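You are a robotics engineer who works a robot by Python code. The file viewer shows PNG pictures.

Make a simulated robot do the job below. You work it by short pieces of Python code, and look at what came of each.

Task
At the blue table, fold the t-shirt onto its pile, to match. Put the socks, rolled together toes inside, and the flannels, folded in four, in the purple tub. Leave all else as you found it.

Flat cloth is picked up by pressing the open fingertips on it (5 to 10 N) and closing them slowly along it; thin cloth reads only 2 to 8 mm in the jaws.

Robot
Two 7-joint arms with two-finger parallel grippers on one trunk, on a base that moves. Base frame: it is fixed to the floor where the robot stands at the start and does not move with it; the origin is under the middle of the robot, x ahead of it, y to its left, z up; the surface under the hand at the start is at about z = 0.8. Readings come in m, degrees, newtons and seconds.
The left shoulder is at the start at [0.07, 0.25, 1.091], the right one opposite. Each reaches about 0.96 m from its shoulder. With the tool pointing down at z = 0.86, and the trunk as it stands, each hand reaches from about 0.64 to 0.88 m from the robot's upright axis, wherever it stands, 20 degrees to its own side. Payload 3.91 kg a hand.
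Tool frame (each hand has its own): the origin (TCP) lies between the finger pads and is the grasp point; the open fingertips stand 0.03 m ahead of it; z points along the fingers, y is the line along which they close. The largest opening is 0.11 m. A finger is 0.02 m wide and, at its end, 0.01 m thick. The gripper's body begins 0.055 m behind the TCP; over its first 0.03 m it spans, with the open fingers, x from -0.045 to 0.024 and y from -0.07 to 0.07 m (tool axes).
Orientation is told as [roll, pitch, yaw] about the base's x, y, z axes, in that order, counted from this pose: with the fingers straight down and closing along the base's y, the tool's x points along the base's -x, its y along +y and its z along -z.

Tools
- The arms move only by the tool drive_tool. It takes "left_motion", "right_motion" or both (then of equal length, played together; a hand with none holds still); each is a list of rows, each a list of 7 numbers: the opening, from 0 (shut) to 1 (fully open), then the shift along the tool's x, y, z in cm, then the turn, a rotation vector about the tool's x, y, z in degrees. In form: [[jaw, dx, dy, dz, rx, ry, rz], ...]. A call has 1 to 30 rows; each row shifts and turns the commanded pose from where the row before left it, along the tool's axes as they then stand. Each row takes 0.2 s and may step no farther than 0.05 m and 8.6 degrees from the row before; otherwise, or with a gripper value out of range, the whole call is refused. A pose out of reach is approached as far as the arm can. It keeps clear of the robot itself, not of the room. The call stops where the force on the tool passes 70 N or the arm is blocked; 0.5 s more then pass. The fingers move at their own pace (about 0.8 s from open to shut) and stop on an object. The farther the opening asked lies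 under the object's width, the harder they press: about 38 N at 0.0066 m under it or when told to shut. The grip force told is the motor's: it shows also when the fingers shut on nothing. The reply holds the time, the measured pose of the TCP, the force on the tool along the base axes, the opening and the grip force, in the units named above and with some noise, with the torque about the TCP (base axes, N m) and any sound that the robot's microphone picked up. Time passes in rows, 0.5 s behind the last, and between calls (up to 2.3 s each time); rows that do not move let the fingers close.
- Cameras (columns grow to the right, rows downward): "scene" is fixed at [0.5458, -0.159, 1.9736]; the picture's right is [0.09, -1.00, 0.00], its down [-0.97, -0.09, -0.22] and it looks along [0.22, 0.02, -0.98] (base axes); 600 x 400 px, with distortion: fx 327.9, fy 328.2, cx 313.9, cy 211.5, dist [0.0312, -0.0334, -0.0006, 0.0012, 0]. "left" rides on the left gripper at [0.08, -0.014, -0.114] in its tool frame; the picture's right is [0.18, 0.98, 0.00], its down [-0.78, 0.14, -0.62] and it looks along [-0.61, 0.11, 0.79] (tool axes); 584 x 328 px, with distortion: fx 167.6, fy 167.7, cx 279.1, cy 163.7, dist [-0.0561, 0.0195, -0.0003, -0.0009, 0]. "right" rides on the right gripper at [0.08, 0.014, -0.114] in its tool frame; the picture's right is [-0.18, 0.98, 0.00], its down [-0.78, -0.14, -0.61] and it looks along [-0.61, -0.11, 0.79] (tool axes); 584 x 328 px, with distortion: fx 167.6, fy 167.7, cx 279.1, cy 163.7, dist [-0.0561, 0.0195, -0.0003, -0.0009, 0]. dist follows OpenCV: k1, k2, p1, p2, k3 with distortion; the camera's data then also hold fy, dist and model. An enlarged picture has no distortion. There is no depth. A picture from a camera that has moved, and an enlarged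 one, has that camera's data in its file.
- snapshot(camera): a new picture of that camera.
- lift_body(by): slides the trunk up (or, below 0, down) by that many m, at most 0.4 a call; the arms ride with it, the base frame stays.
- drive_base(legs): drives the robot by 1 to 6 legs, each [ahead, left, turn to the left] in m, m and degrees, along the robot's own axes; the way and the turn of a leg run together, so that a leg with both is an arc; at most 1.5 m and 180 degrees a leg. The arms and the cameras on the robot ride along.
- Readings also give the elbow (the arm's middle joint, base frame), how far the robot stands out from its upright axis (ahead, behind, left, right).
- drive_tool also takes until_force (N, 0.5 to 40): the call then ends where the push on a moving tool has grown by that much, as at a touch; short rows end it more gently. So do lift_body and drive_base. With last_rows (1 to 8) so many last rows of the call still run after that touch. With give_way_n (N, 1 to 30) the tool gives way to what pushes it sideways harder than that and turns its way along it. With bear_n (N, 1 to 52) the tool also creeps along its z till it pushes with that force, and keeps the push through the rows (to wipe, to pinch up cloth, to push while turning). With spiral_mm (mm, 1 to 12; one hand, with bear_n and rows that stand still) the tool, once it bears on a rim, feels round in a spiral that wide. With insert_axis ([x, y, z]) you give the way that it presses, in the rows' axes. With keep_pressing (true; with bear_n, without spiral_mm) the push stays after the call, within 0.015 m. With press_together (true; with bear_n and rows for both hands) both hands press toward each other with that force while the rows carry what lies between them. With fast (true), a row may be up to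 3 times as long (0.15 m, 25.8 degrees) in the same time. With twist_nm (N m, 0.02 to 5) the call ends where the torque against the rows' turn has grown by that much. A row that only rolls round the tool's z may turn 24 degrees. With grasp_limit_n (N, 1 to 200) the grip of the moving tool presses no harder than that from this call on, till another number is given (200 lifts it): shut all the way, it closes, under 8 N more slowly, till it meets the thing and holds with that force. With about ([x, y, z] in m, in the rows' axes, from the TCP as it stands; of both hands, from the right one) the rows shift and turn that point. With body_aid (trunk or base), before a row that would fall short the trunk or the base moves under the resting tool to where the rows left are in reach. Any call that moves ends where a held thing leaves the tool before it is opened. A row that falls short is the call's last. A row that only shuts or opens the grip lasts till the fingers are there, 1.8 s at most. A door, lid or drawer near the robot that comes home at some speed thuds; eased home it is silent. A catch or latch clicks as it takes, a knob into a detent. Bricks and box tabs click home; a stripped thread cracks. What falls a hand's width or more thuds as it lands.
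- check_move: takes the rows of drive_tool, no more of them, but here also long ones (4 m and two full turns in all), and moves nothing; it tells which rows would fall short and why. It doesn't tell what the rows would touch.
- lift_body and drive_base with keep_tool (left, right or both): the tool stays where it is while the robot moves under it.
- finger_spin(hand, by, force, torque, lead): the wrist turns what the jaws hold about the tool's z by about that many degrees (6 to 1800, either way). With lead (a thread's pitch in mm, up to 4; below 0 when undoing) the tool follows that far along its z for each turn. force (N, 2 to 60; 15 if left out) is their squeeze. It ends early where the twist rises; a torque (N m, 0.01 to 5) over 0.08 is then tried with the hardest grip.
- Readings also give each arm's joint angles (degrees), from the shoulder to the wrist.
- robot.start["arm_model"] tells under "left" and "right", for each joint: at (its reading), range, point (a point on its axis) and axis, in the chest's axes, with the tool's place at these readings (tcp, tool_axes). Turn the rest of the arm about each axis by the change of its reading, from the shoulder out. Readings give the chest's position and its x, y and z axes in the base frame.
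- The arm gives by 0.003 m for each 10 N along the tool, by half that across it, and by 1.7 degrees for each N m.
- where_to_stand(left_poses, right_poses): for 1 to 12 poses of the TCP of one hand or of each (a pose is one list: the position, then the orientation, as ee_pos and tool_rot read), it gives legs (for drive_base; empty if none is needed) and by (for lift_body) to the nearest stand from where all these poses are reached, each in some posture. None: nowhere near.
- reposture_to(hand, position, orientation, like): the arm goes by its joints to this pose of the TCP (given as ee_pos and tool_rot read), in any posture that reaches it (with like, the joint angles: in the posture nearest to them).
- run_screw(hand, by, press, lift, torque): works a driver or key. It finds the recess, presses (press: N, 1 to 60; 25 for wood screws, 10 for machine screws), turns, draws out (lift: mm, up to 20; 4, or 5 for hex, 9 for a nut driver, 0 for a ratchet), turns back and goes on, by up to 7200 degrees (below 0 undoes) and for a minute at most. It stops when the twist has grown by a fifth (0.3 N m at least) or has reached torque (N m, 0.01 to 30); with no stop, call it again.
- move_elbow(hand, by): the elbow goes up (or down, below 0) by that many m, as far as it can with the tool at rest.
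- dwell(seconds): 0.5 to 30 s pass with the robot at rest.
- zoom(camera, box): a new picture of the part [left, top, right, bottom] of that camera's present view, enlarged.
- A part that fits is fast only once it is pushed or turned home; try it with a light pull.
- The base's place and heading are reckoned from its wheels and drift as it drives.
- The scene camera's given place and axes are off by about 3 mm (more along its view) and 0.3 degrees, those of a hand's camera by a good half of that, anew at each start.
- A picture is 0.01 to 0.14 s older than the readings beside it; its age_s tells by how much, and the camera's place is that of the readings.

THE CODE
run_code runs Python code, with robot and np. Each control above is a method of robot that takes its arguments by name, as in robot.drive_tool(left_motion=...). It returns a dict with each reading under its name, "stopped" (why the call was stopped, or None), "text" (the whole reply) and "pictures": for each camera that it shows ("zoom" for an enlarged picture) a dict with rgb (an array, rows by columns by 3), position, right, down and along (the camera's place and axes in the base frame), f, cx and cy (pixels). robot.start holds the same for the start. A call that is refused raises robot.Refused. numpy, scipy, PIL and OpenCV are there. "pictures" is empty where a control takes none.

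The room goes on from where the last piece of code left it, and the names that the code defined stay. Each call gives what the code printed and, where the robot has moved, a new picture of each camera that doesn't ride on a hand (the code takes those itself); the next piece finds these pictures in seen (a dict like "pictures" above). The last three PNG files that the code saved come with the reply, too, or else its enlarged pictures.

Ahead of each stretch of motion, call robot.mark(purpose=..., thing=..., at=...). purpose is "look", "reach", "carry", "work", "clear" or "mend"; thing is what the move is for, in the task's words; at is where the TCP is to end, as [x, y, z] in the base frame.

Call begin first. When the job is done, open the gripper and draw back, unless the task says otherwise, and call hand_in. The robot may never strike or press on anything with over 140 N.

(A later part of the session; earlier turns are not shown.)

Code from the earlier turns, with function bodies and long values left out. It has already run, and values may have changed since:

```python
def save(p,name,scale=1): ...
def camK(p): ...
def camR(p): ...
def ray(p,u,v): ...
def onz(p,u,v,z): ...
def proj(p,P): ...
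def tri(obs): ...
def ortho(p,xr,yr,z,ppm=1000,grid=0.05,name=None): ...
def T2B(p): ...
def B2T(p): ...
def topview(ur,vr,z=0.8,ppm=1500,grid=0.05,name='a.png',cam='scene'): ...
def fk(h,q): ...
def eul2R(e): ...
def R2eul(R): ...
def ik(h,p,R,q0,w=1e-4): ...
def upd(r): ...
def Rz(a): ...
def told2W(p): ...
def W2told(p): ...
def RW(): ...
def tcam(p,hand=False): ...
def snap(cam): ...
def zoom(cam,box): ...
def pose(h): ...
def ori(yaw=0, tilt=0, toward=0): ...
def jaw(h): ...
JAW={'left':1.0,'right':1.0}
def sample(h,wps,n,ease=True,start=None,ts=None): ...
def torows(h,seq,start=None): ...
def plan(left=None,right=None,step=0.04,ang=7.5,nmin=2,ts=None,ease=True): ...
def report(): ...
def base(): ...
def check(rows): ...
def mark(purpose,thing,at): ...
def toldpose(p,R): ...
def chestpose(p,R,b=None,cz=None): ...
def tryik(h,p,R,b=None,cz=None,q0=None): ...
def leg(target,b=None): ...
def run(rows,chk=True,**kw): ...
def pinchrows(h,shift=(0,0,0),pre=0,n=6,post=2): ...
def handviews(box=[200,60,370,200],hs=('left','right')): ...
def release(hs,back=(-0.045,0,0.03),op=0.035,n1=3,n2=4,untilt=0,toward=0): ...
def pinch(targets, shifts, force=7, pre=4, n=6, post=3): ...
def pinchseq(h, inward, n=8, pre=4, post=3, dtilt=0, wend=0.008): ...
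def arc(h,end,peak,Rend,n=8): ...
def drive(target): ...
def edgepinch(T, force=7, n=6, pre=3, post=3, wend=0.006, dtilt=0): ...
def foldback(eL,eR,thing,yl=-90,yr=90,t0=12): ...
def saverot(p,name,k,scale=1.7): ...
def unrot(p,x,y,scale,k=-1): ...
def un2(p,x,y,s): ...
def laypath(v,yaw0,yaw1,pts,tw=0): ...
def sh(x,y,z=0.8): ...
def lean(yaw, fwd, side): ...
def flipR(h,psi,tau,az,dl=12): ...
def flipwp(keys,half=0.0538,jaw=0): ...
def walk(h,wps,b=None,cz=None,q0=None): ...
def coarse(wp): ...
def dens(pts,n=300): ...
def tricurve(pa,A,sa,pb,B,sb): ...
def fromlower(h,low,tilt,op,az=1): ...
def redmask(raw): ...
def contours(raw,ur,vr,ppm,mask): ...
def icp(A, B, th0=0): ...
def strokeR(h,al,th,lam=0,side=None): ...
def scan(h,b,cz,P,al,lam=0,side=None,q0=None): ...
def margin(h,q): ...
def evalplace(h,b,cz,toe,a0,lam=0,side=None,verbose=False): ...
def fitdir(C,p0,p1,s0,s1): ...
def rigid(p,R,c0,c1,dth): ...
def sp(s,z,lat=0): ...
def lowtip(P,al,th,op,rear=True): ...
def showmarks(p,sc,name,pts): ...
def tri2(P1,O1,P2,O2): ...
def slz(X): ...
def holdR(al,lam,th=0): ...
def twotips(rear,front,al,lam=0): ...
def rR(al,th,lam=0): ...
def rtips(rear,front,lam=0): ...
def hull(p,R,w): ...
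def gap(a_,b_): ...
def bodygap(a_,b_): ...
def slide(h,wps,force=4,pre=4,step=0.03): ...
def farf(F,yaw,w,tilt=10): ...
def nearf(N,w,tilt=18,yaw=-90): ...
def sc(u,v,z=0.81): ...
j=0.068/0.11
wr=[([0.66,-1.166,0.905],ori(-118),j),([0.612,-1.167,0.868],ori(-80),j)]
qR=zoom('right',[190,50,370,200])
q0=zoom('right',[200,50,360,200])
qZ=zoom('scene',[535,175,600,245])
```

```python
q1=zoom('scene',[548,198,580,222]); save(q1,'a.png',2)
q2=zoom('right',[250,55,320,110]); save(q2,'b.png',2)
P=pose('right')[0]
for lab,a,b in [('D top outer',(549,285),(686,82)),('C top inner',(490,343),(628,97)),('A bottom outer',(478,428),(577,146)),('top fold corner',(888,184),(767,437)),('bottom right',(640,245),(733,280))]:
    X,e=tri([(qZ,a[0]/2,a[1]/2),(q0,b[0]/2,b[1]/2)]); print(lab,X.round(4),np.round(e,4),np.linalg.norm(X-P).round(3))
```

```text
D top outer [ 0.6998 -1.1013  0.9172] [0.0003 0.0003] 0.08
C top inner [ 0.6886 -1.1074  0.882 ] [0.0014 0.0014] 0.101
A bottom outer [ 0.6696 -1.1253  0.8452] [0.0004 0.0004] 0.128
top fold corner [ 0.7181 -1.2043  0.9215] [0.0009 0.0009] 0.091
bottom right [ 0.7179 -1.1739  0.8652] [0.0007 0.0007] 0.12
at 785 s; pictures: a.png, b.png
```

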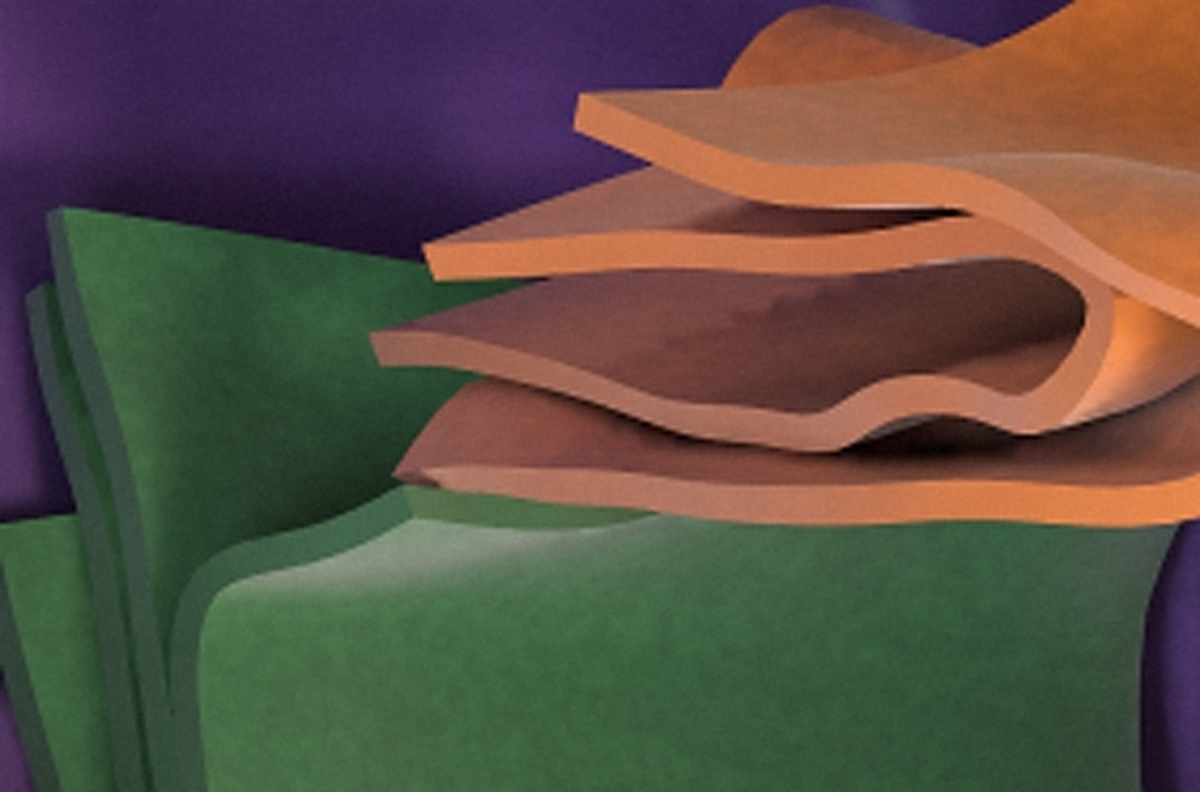

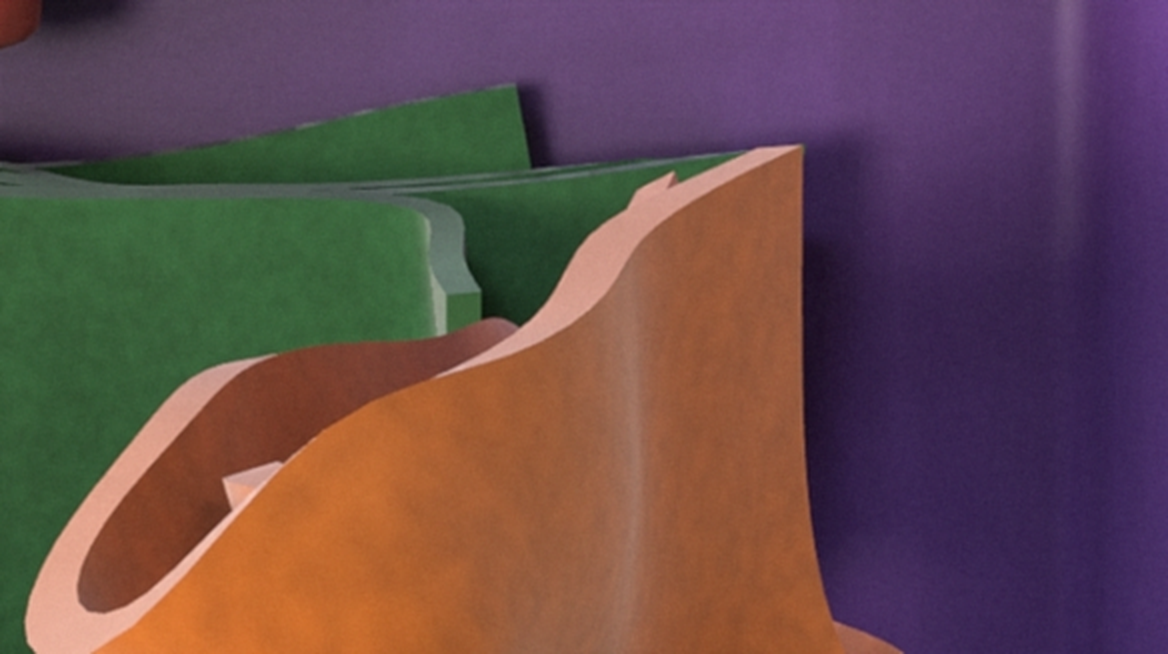

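```python
run(plan(right=[([0.70,-1.154,0.972],ori(-90))],step=0.012))
report()
q0=zoom('right',[200,50,360,200]); save(q0,'a.png',2)
qZ=zoom('scene',[535,175,600,245]); save(qZ,'c.png',2)
```

```text
left tip [ 0.4104 -0.0208  1.0197] eul [ -0.1  -0.1 -76.2] w 0.1096 F [0.8, -0.1, -0.1] elb [0.06 0.11 1.25] q [65, 107, -62, 129, 98, -88, -53]
right tip [ 0.7001 -1.1544  0.9712] eul [ -0.1   0.1 -90. ] w 0.0087 F [-0.2, 0.4, -0.5] elb [ 0.33 -1.13  1.13] q [66, 65, -52, 69, 75, -100, 90]
t 785.9 base [ 0.085 -0.531  0.25 ] chest z 1.1948 stopped None
at 788 s; pictures: scene, a.png, c.png
```

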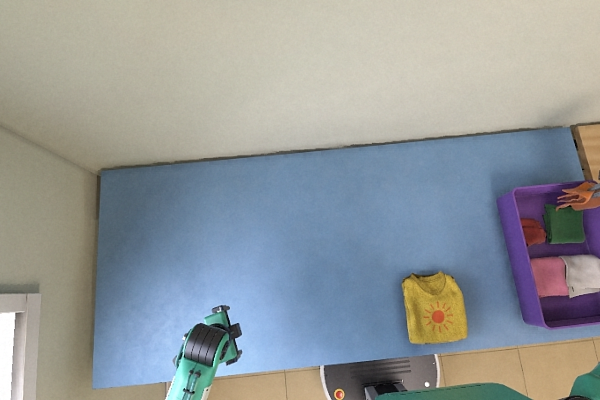

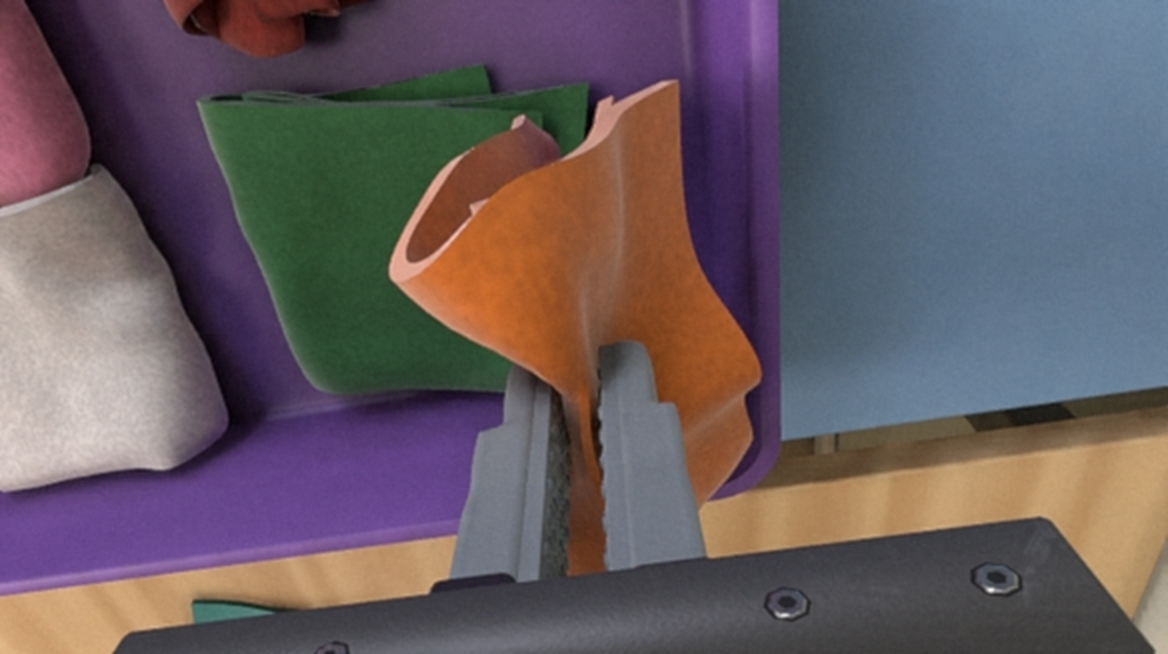

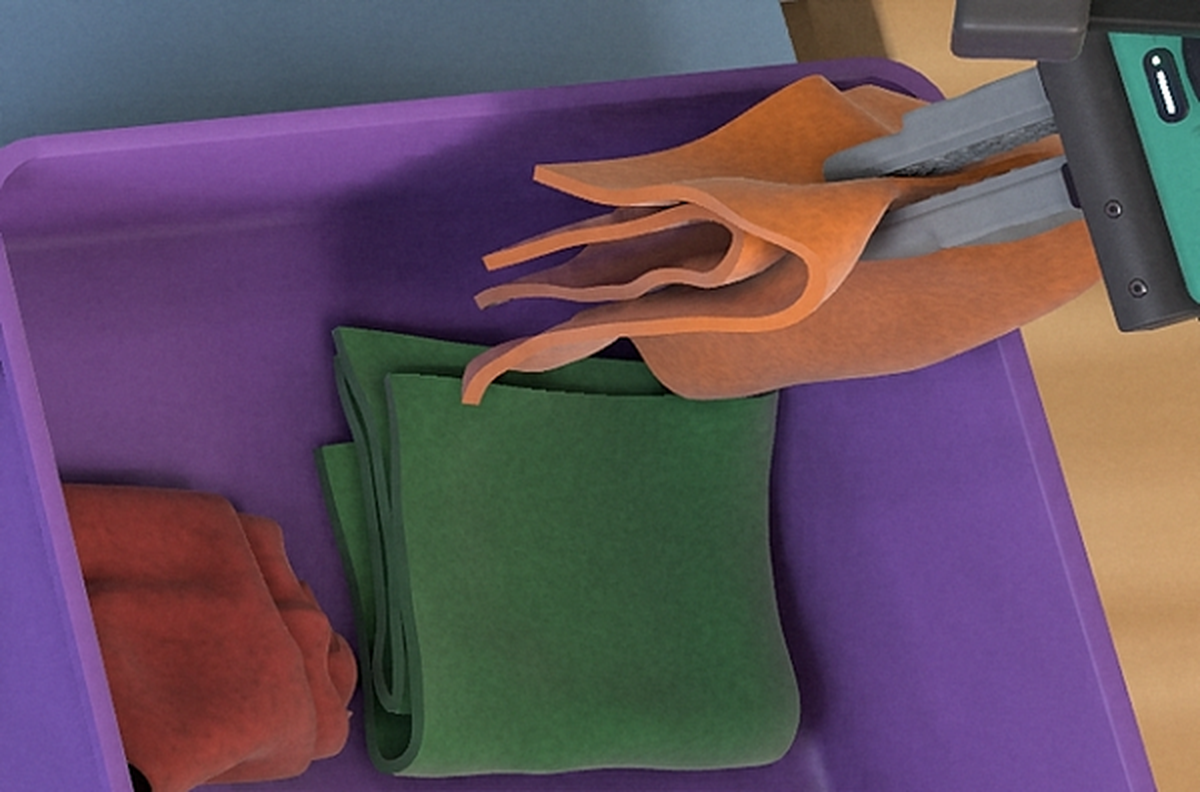

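```python
wr=[([0.69,-1.13,1.035],ori(-82)),([0.665,-0.98,1.06],ori(-50)),([0.64,-0.80,1.03],ori(-14)),([0.635,-0.725,0.95],ori(0))]
walk('right',wr+[([0.635,-0.70,0.805],ori(0))])
mark('mend','orange flannel',(0.635,-0.70,0.81))
run(plan(right=wr,step=0.04,ang=7.5))
report()
q0=zoom('right',[200,50,360,200]); save(q0,'a.png',2)
x=proj(snap('scene'),np.array([[0.635,-0.725,0.9]]))[0]
qZ=zoom('scene',[x[0]-40,x[1]-28,x[0]+40,x[1]+28]); save(qZ,'c.png',2)
```

```text
right [ 0.69  -1.13   1.035] err 0.0 q [71, 65, -52, 74, 76, -108, 86] el [ 0.33 -1.14  1.15] wr [ 0.69 -1.13  1.26] camz 1.179
right [ 0.665 -0.98   1.06 ] err 0.0 q [71, 62, -52, 94, 83, -112, 78] el [ 0.35 -1.13  1.14] wr [ 0.66 -0.98  1.28] camz 1.204
right [ 0.64 -0.8   1.03] err 0.0 q [71, 49, -57, 108, 83, -112, 68] el [ 0.42 -1.07  1.12] wr [ 0.64 -0.8   1.25] camz 1.174
right [ 0.635 -0.725  0.95 ] err 0.0 q [66, 41, -63, 109, 76, -105, 61] el [ 0.44 -1.03  1.08] wr [ 0.63 -0.73  1.17] camz 1.094
right [ 0.635 -0.7    0.805] err 0.0 q [56, 38, -71, 102, 64, -93, 59] el [ 0.43 -1.01  1.02] wr [ 0.63 -0.7   1.03] camz 0.949
left tip [ 0.4104 -0.0199  1.0193] eul [ -0.1  -0.1 -76.2] w 0.1096 F [0.5, 0.0, -0.3] elb [0.06 0.11 1.25] q [65, 108, -62, 129, 98, -88, -53]
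right tip [ 0.6359 -0.7241  0.9508] eul [ 0.   0.  -0.5] w 0.0084 F [-0.2, 0.5, -0.5] elb [ 0.45 -1.04  1.12] q [74, 44, -73, 109, 81, -99, 63]
t 792.1 base [ 0.085 -0.531  0.25 ] chest z 1.1946 stopped None
at 793 s; pictures: scene, a.png, c.png
```

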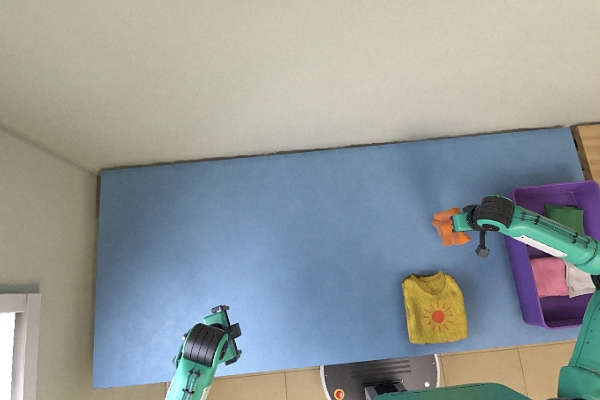

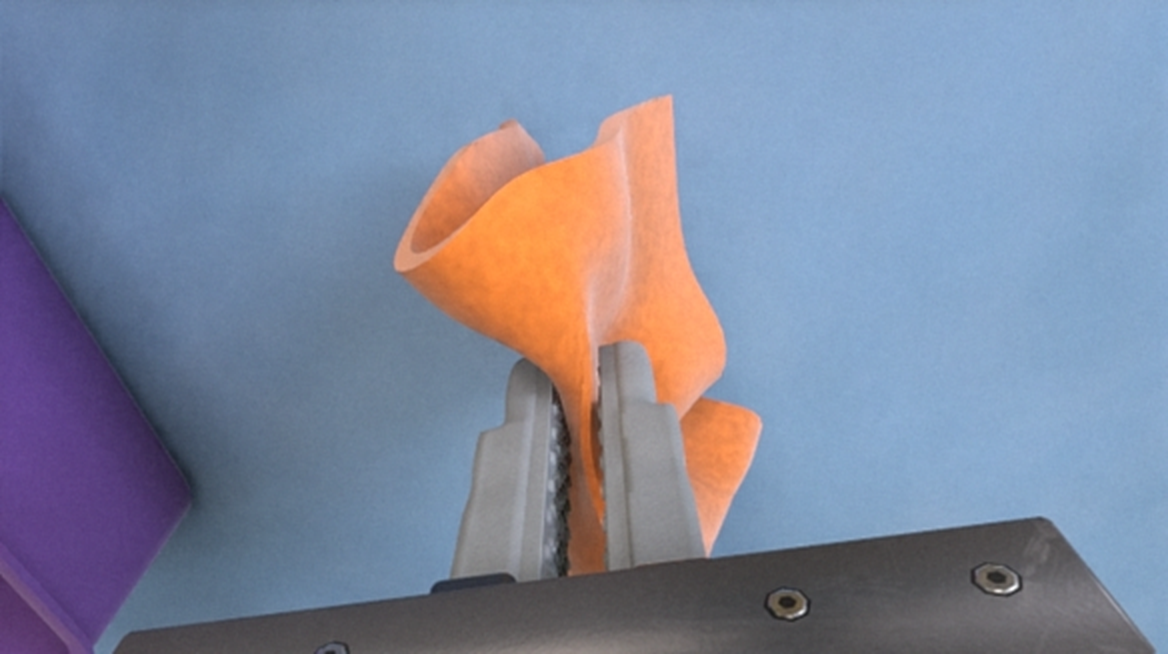

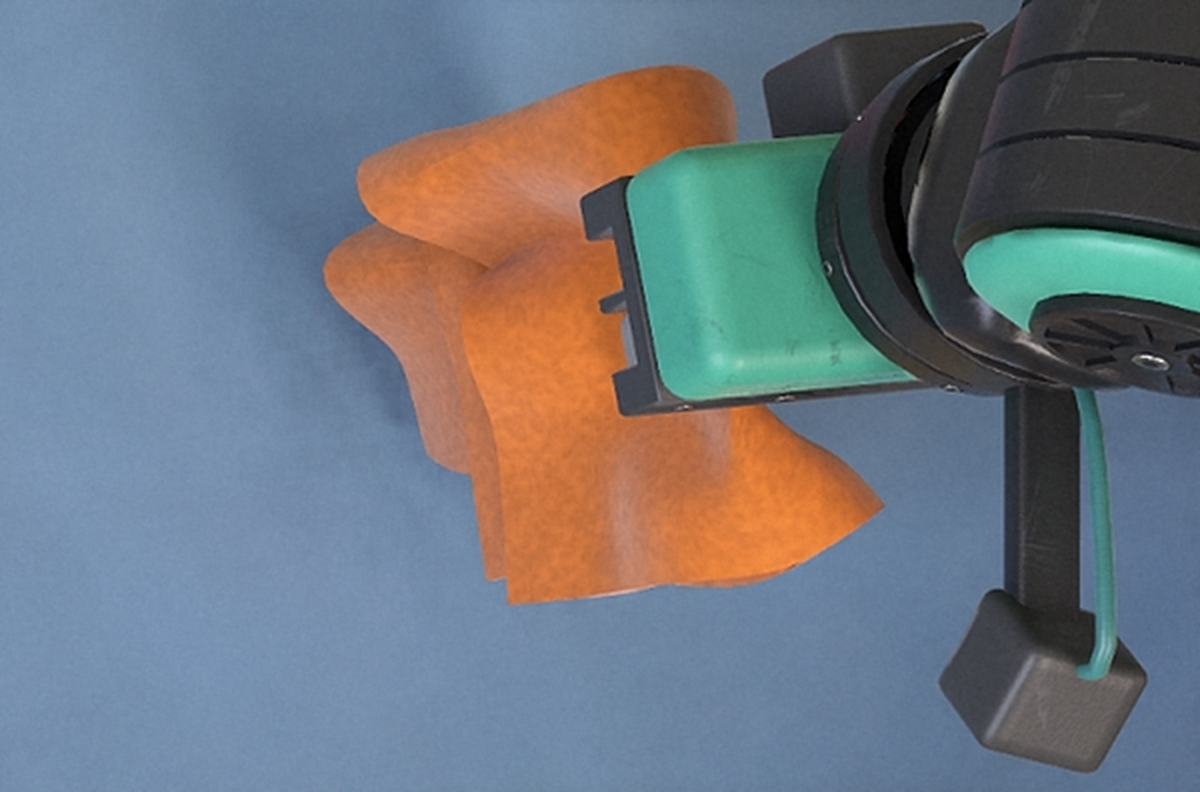

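```python
P=pose('right')[0]
for lab,a,b in [('D',(508,603),(671,96)),('short fold corner',(357,178),(762,420)),('outer apex',(885,505),(396,268))]:
    X,e=tri([(qZ,a[0]/2,a[1]/2),(q0,b[0]/2,b[1]/2)]); print(lab,(X-P).round(3),np.round(e,4))
for lab,a in [('long right',(325,270)),('long mid',(435,460)),('C',(487,581))]:
    print(lab,[((onz(qZ,a[0]/2,a[1]/2,z)-P).round(3).tolist(),round(float(np.linalg.norm(onz(qZ,a[0]/2,a[1]/2,z)-P)),3)) for z in(0.825,0.84,0.855,0.87)])
print('A',[((onz(q0,510/2,122/2,z)-P).round(3).tolist()) for z in(0.825,0.84)])
ql=snap('left'); x=proj(ql,np.array([P-[0,0,0.05]]))[0]; print(x); save(ql,'b.png',2)
```

```text
D [-0.046  0.031 -0.052] [0.0002 0.0002]
short fold corner [ 0.055  0.049 -0.055] [0.0029 0.0029]
outer apex [-0.038 -0.028  0.013] [0.0005 0.0005]
long right [([0.047, 0.032, -0.126], 0.138), ([0.045, 0.037, -0.111], 0.125), ([0.043, 0.043, -0.096], 0.113), ([0.04, 0.049, -0.081], 0.103)]
long mid [([-0.003, 0.013, -0.126], 0.126), ([-0.004, 0.019, -0.111], 0.112), ([-0.006, 0.024, -0.096], 0.099), ([-0.008, 0.03, -0.081], 0.087)]
C [([-0.034, 0.005, -0.126], 0.13), ([-0.035, 0.011, -0.111], 0.117), ([-0.036, 0.017, -0.096], 0.104), ([-0.038, 0.023, -0.081], 0.092)]
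A [[-0.036, -0.018, -0.126], [-0.038, -0.016, -0.111]]
[260.01442466 274.35979248]
at 793 s; pictures: b.png
```

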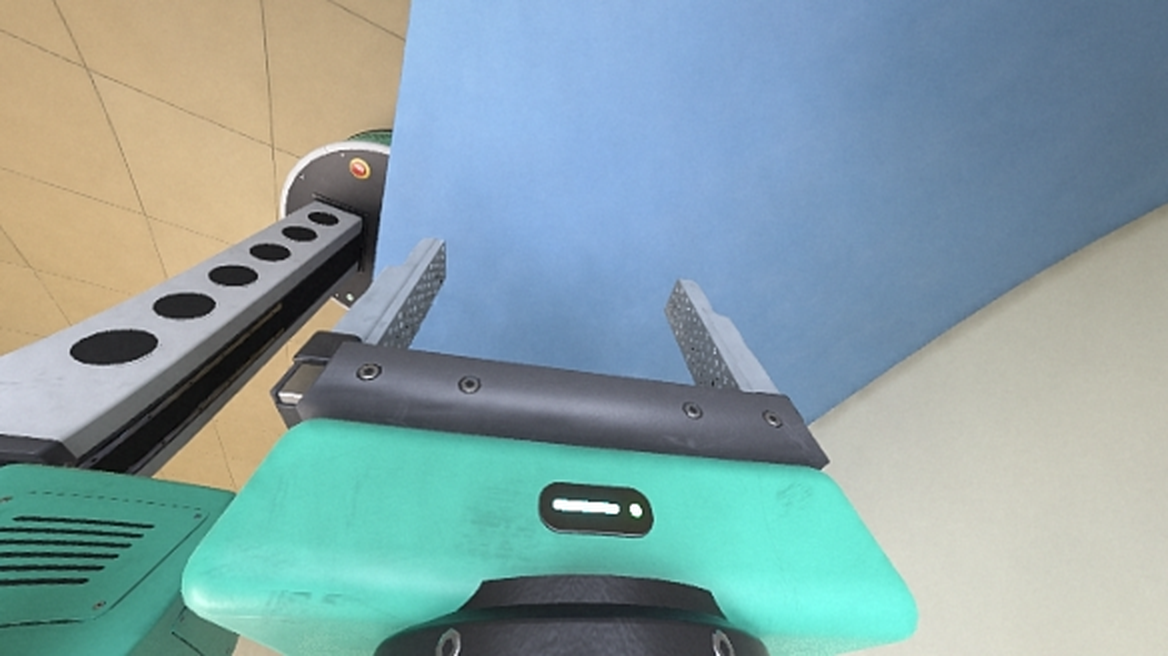

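```python
run(plan(right=[([0.635,-0.745,0.935],ori(0,16,-90)),([0.635,-0.73,0.912],ori(0,26,-90)),([0.635,-0.66,0.897],ori(0,22,-90))],step=0.02,ang=7))
report()
q0=zoom('right',[180,40,380,200]); save(q0,'a.png',2)
x=proj(snap('scene'),np.array([[0.635,-0.68,0.85]]))[0]
qZ=zoom('scene',[x[0]-45,x[1]-30,x[0]+45,x[1]+30]); save(qZ,'c.png',2)
```

```text
left tip [ 0.4106 -0.0197  1.0191] eul [ -0.1  -0.2 -76.1] w 0.1096 F [0.3, -0.3, -0.3] elb [0.06 0.11 1.25] q [65, 108, -62, 130, 98, -88, -53]
right tip [ 0.6354 -0.6613  0.8961] eul [-22.   -0.1   0.5] w 0.0081 F [0.6, -0.2, -0.6] elb [ 0.53 -0.93  1.18] q [88, 25, -102, 101, 80, -100, 76]
t 796.4 base [ 0.085 -0.531  0.25 ] chest z 1.1947 stopped None
at 797 s; pictures: scene, a.png, c.png
```

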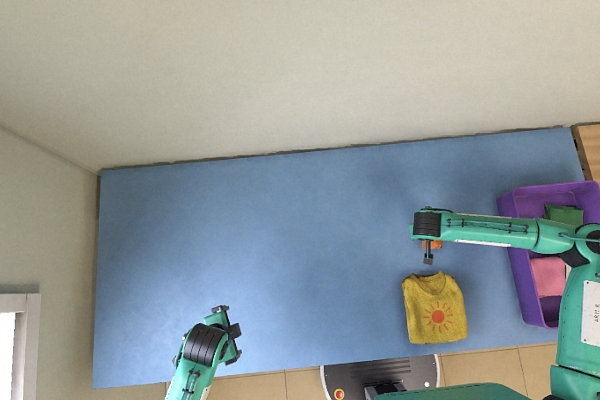

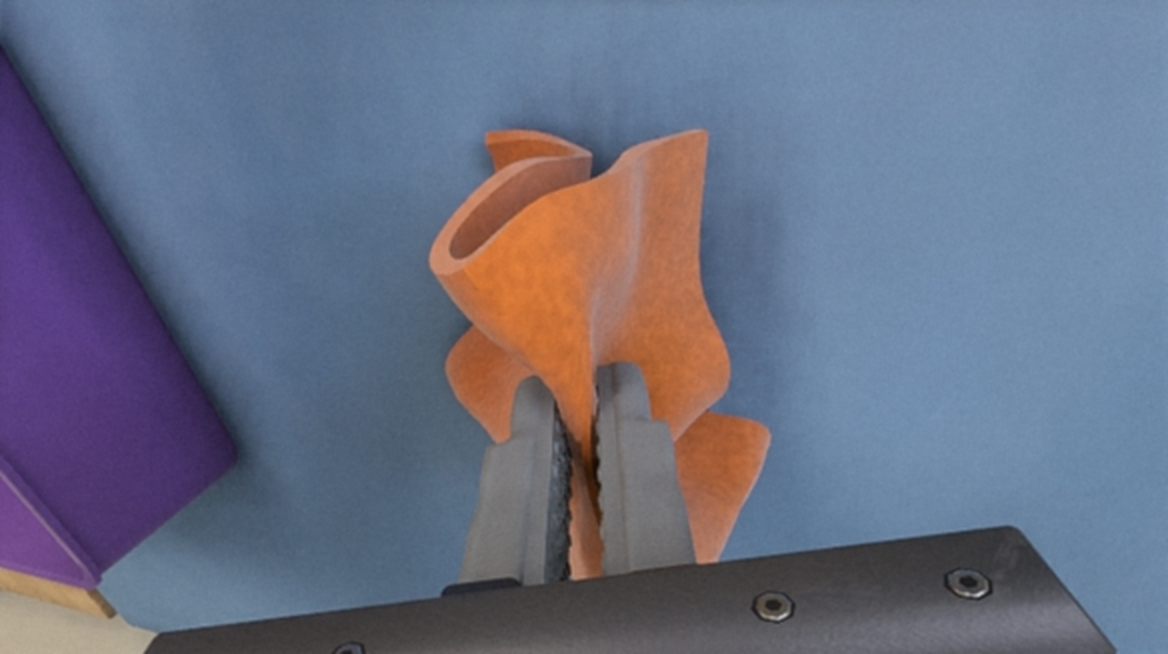

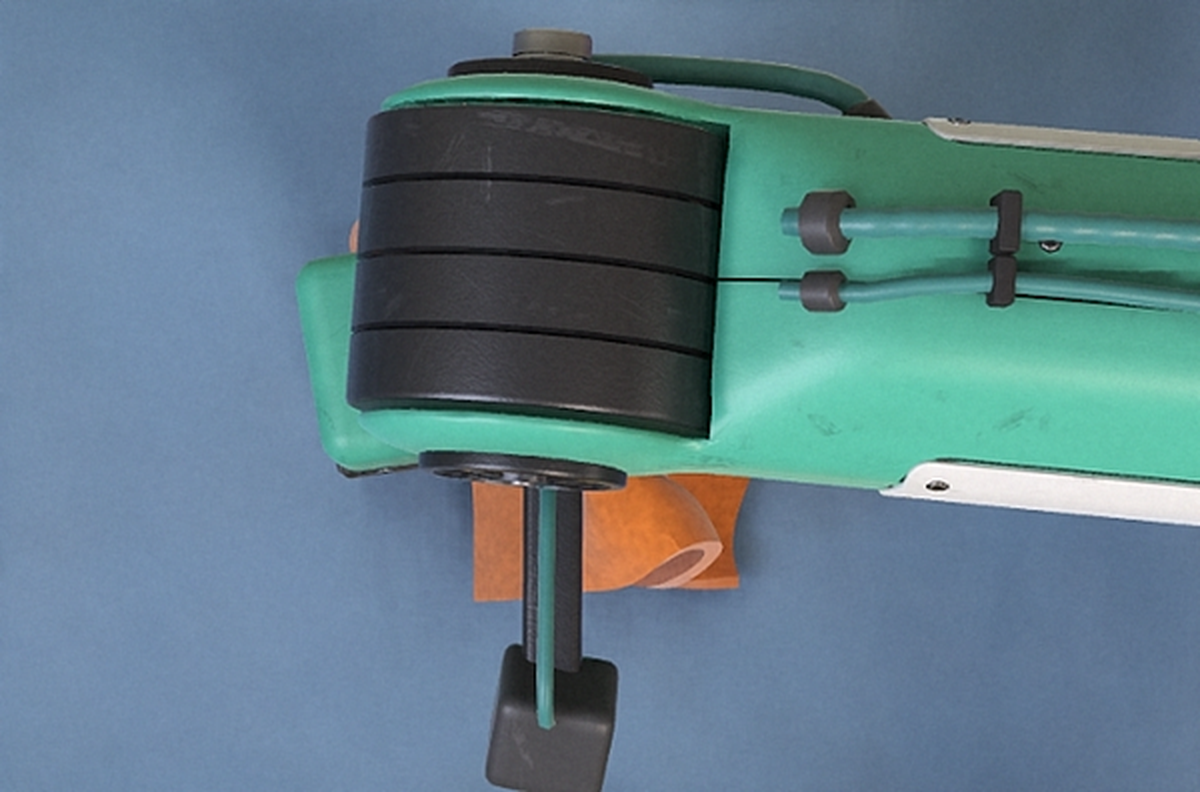

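```python
run(plan(right=[([0.635,-0.648,0.893],ori(0,12,90)),([0.635,-0.668,0.862],ori(0,10,90)),([0.635,-0.678,0.822],ori(0))],step=0.016,ang=7))
report()
q0=zoom('right',[130,30,440,200]); save(q0,'a.png',2)
x=proj(snap('scene'),np.array([[0.635,-0.68,0.82]]))[0]
qZ=zoom('scene',[x[0]-45,x[1]-30,x[0]+45,x[1]+30]); save(qZ,'c.png',2)
```

```text
left tip [ 0.4103 -0.0197  1.0191] eul [ -0.1  -0.2 -76.1] w 0.1096 F [0.4, -0.2, -0.6] elb [0.06 0.11 1.25] q [65, 107, -62, 129, 98, -88, -53]
right tip [ 0.6351 -0.6766  0.8243] eul [0.4 0.  0. ] w 0.0078 F [-0.7, 1.5, 5.5] elb [ 0.48 -1.01  1.12] q [78, 38, -97, 103, 77, -78, 68]
t 801.9 base [ 0.085 -0.531  0.25 ] chest z 1.1946 stopped None
at 802 s; pictures: scene, a.png, c.png
```

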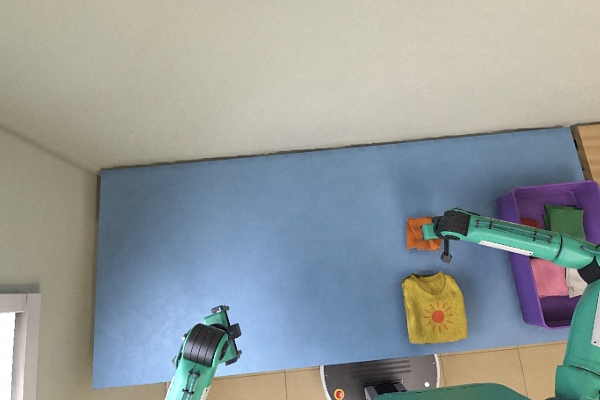

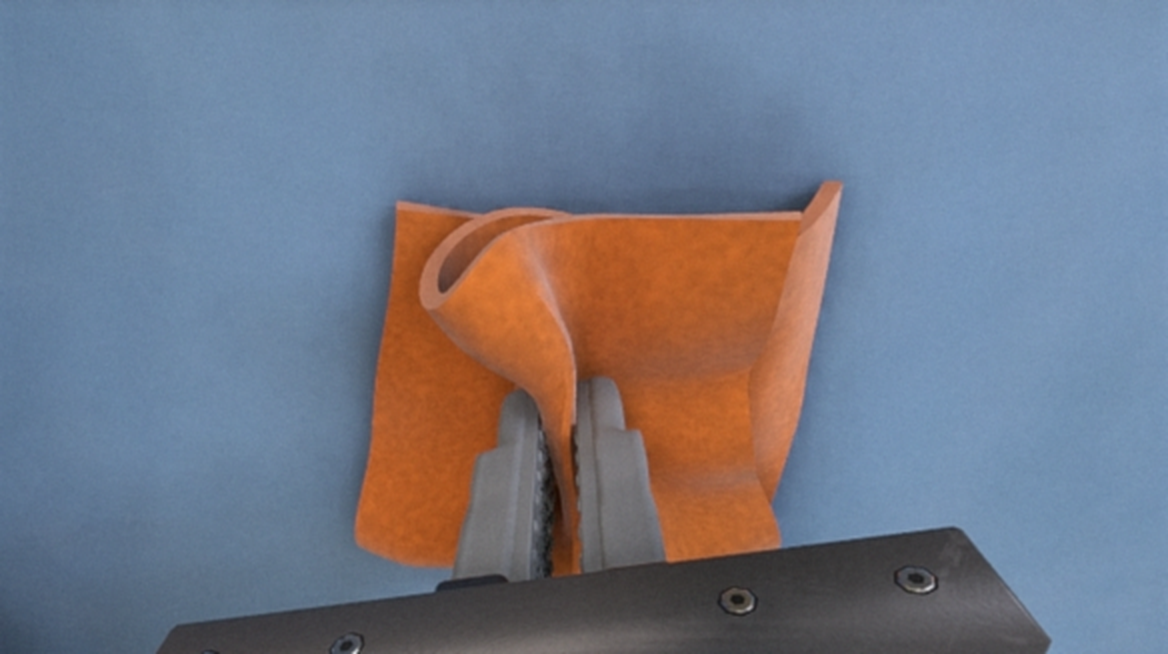

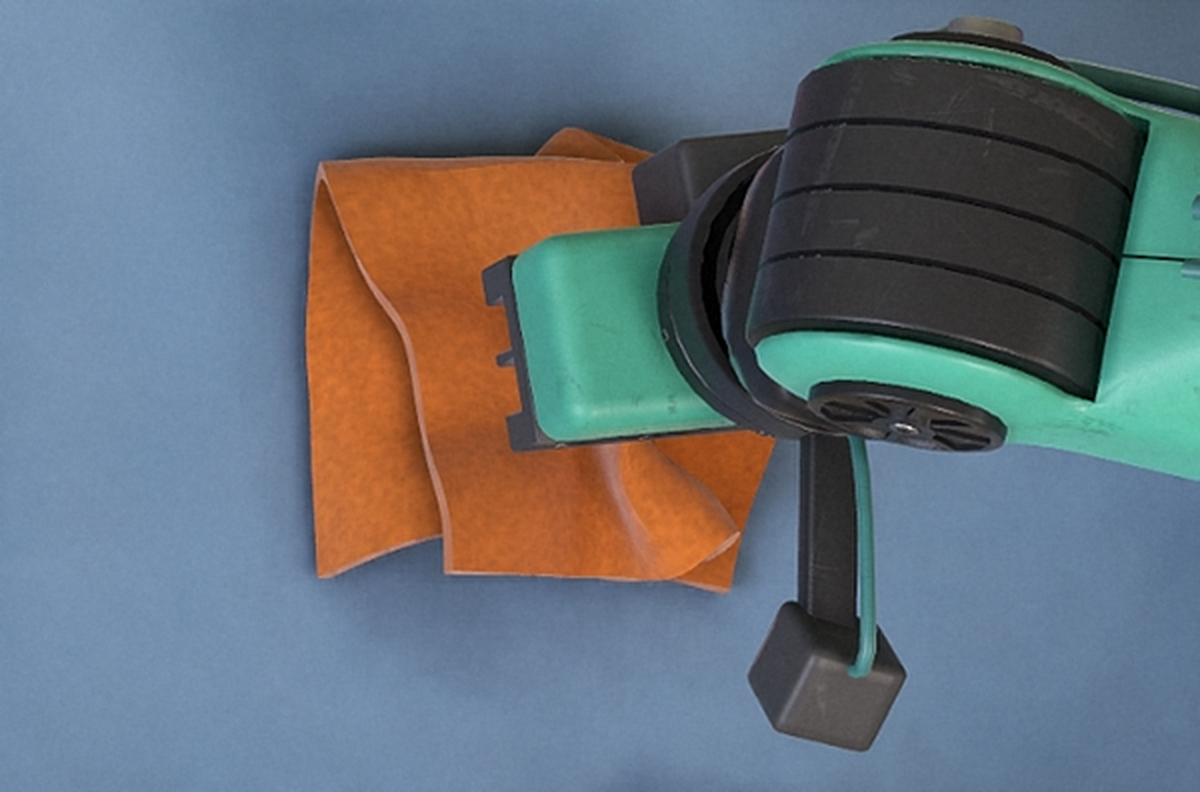

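```python
run(plan(right=[([0.635,-0.665,0.838],ori(0)),([0.635,-0.61,0.834],ori(0)),([0.635,-0.565,0.82],ori(0))],step=0.022))
report()
q0=zoom('right',[130,30,440,200]); save(q0,'a.png',2)
x=proj(snap('scene'),np.array([[0.635,-0.58,0.82]]))[0]
qZ=zoom('scene',[x[0]-45,x[1]-30,x[0]+45,x[1]+30]); save(qZ,'c.png',2)
```

```text
left tip [ 0.4106 -0.0196  1.0191] eul [ -0.1  -0.2 -76.1] w 0.1096 F [0.8, 0.1, -0.6] elb [0.06 0.11 1.25] q [65, 107, -62, 130, 98, -88, -53]
right tip [ 0.6353 -0.5661  0.8175] eul [-0.2  0.1 -0.1] w 0.0078 F [-0.2, 0.1, 1.1] elb [ 0.52 -0.91  1.11] q [77, 23, -96, 96, 76, -80, 76]
t 803.9 base [ 0.085 -0.531  0.25 ] chest z 1.1953 stopped None
at 804 s; pictures: scene, a.png, c.png
```

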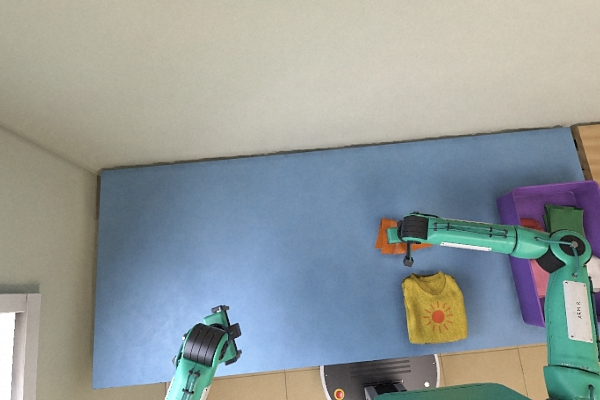

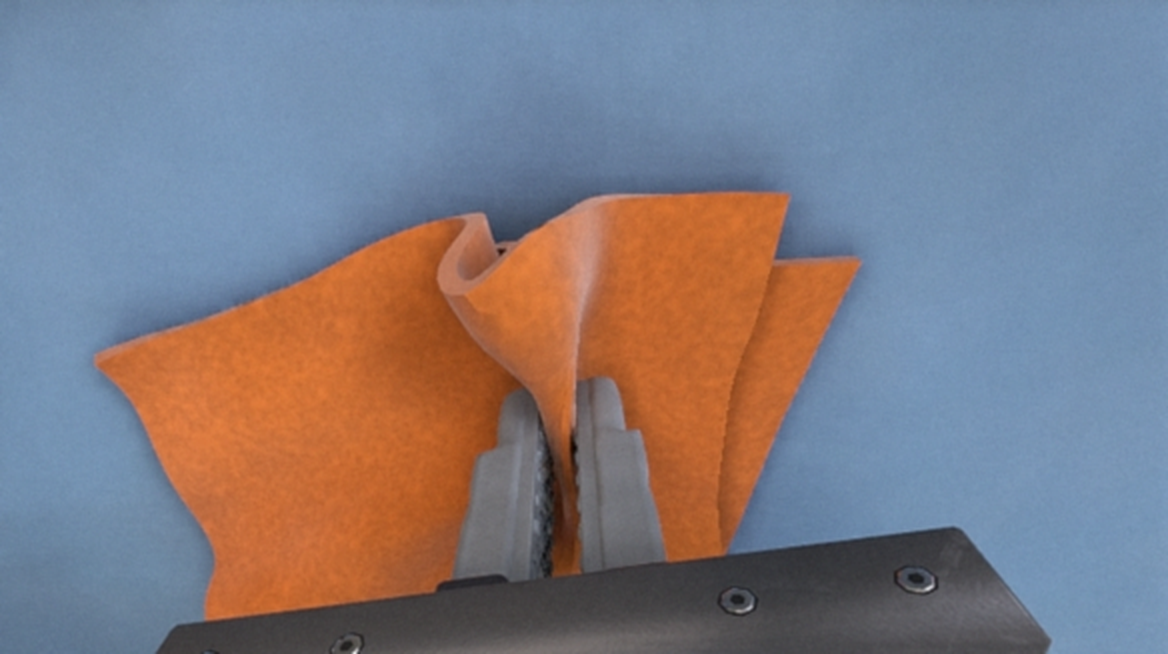

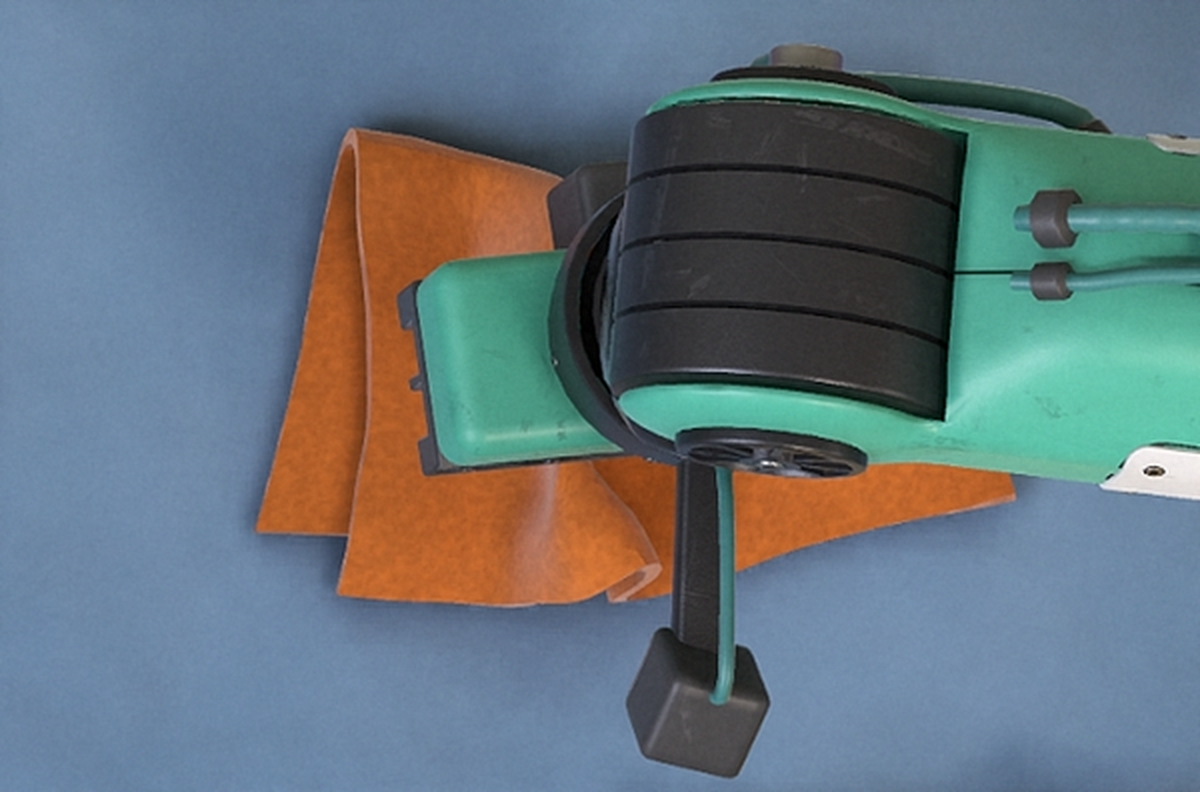

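```python
p,R=pose('right')
seq=[(p+[0,0,-0.0008*i],R,w/0.11) for i,w in enumerate(np.linspace(0.016,0.072,6))]
seq+=[(p+[0,0,z],R,0.072/0.11) for z in(0.004,0.016,0.03)]
run({'right':torows('right',seq)},chk=False)
report()
q0=zoom('right',[110,30,460,200]); save(q0,'a.png',2)
ortho(q0,(0.54,0.76),(-0.74,-0.42),0.805,ppm=3000,grid=0.02,name='b.png')
qS,_=topview((0.54,0.76),(-0.74,-0.42),z=0.805,ppm=3000,grid=0.02,name='c.png')
```

```text
left tip [ 0.4105 -0.0197  1.0192] eul [ -0.1  -0.2 -76.1] w 0.1096 F [0.5, 0.0, -0.4] elb [0.06 0.11 1.25] q [65, 107, -62, 130, 98, -88, -53]
right tip [ 0.6351 -0.5661  0.8473] eul [-0.5 -0.2 -0. ] w 0.0719 F [-0.1, 0.7, -0.2] elb [ 0.53 -0.92  1.13] q [80, 23, -96, 98, 79, -82, 76]
t 807.3 base [ 0.085 -0.531  0.25 ] chest z 1.1948 stopped None
at 807 s; pictures: scene, a.png, b.png, c.png
```

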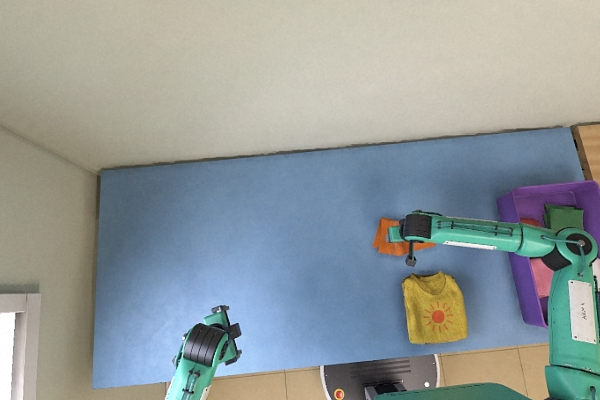

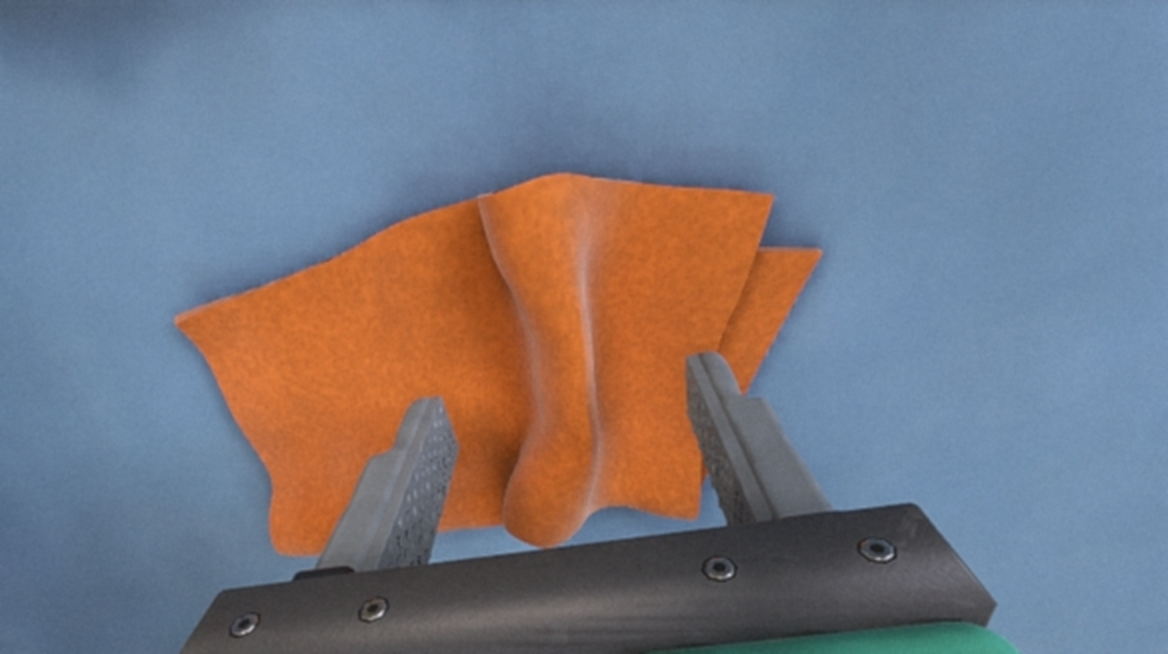

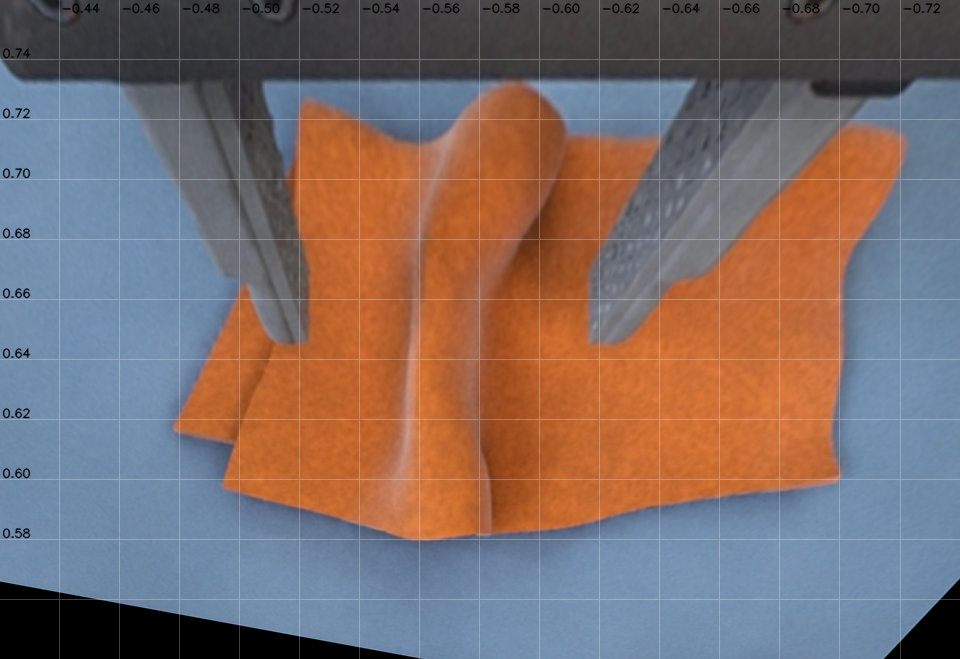

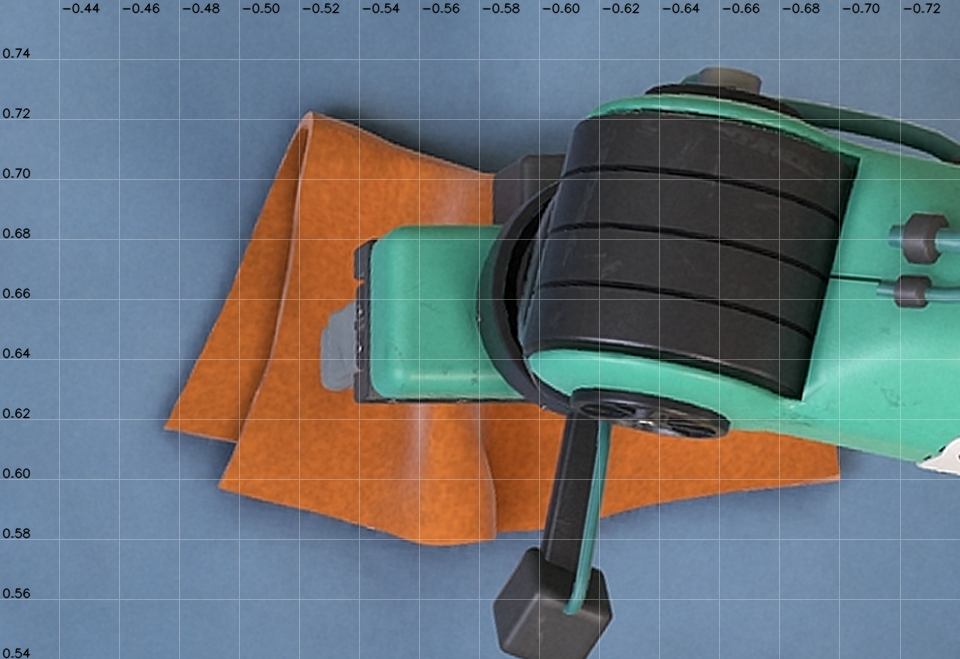

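```python
run(plan(right=[([0.648,-0.571,0.835],ori(0),0.057/0.11),([0.65,-0.571,0.811],ori(0))],step=0.012))
j0=JAW['right']
rows=[[j0,0,0,0,0,0,0]]*3+[[w/0.11,0,0,0,0,0,0] for w in np.linspace(0.057,0.109,8)[1:]]+[[0.109/0.11,0,0,0,0,0,0]]
run({'right':rows},chk=False,bear_n=3)
report()
run(plan(right=[([0.645,-0.573,0.85],ori(0))],step=0.018))
q0=zoom('right',[110,30,460,200]); save(q0,'a.png',2)
ortho(q0,(0.54,0.76),(-0.76,-0.42),0.805,ppm=3000,grid=0.02,name='b.png')
qS,_=topview((0.54,0.76),(-0.76,-0.42),z=0.805,ppm=3000,grid=0.02,name='c.png')
```

```text
left tip [ 0.4105 -0.0197  1.0192] eul [ -0.1  -0.2 -76.1] w 0.1096 F [0.5, -0.1, -0.7] elb [0.06 0.11 1.25] q [65, 107, -62, 130, 98, -88, -53]
right tip [ 0.6498 -0.5708  0.8089] eul [-0.1 -0.1  0. ] w 0.1093 F [0.1, 1.3, 2.7] elb [ 0.52 -0.91  1.1 ] q [76, 23, -96, 94, 76, -79, 73]
t 822.1 base [ 0.085 -0.531  0.25 ] chest z 1.1948 stopped None
at 823 s; pictures: scene, a.png, b.png, c.png
```

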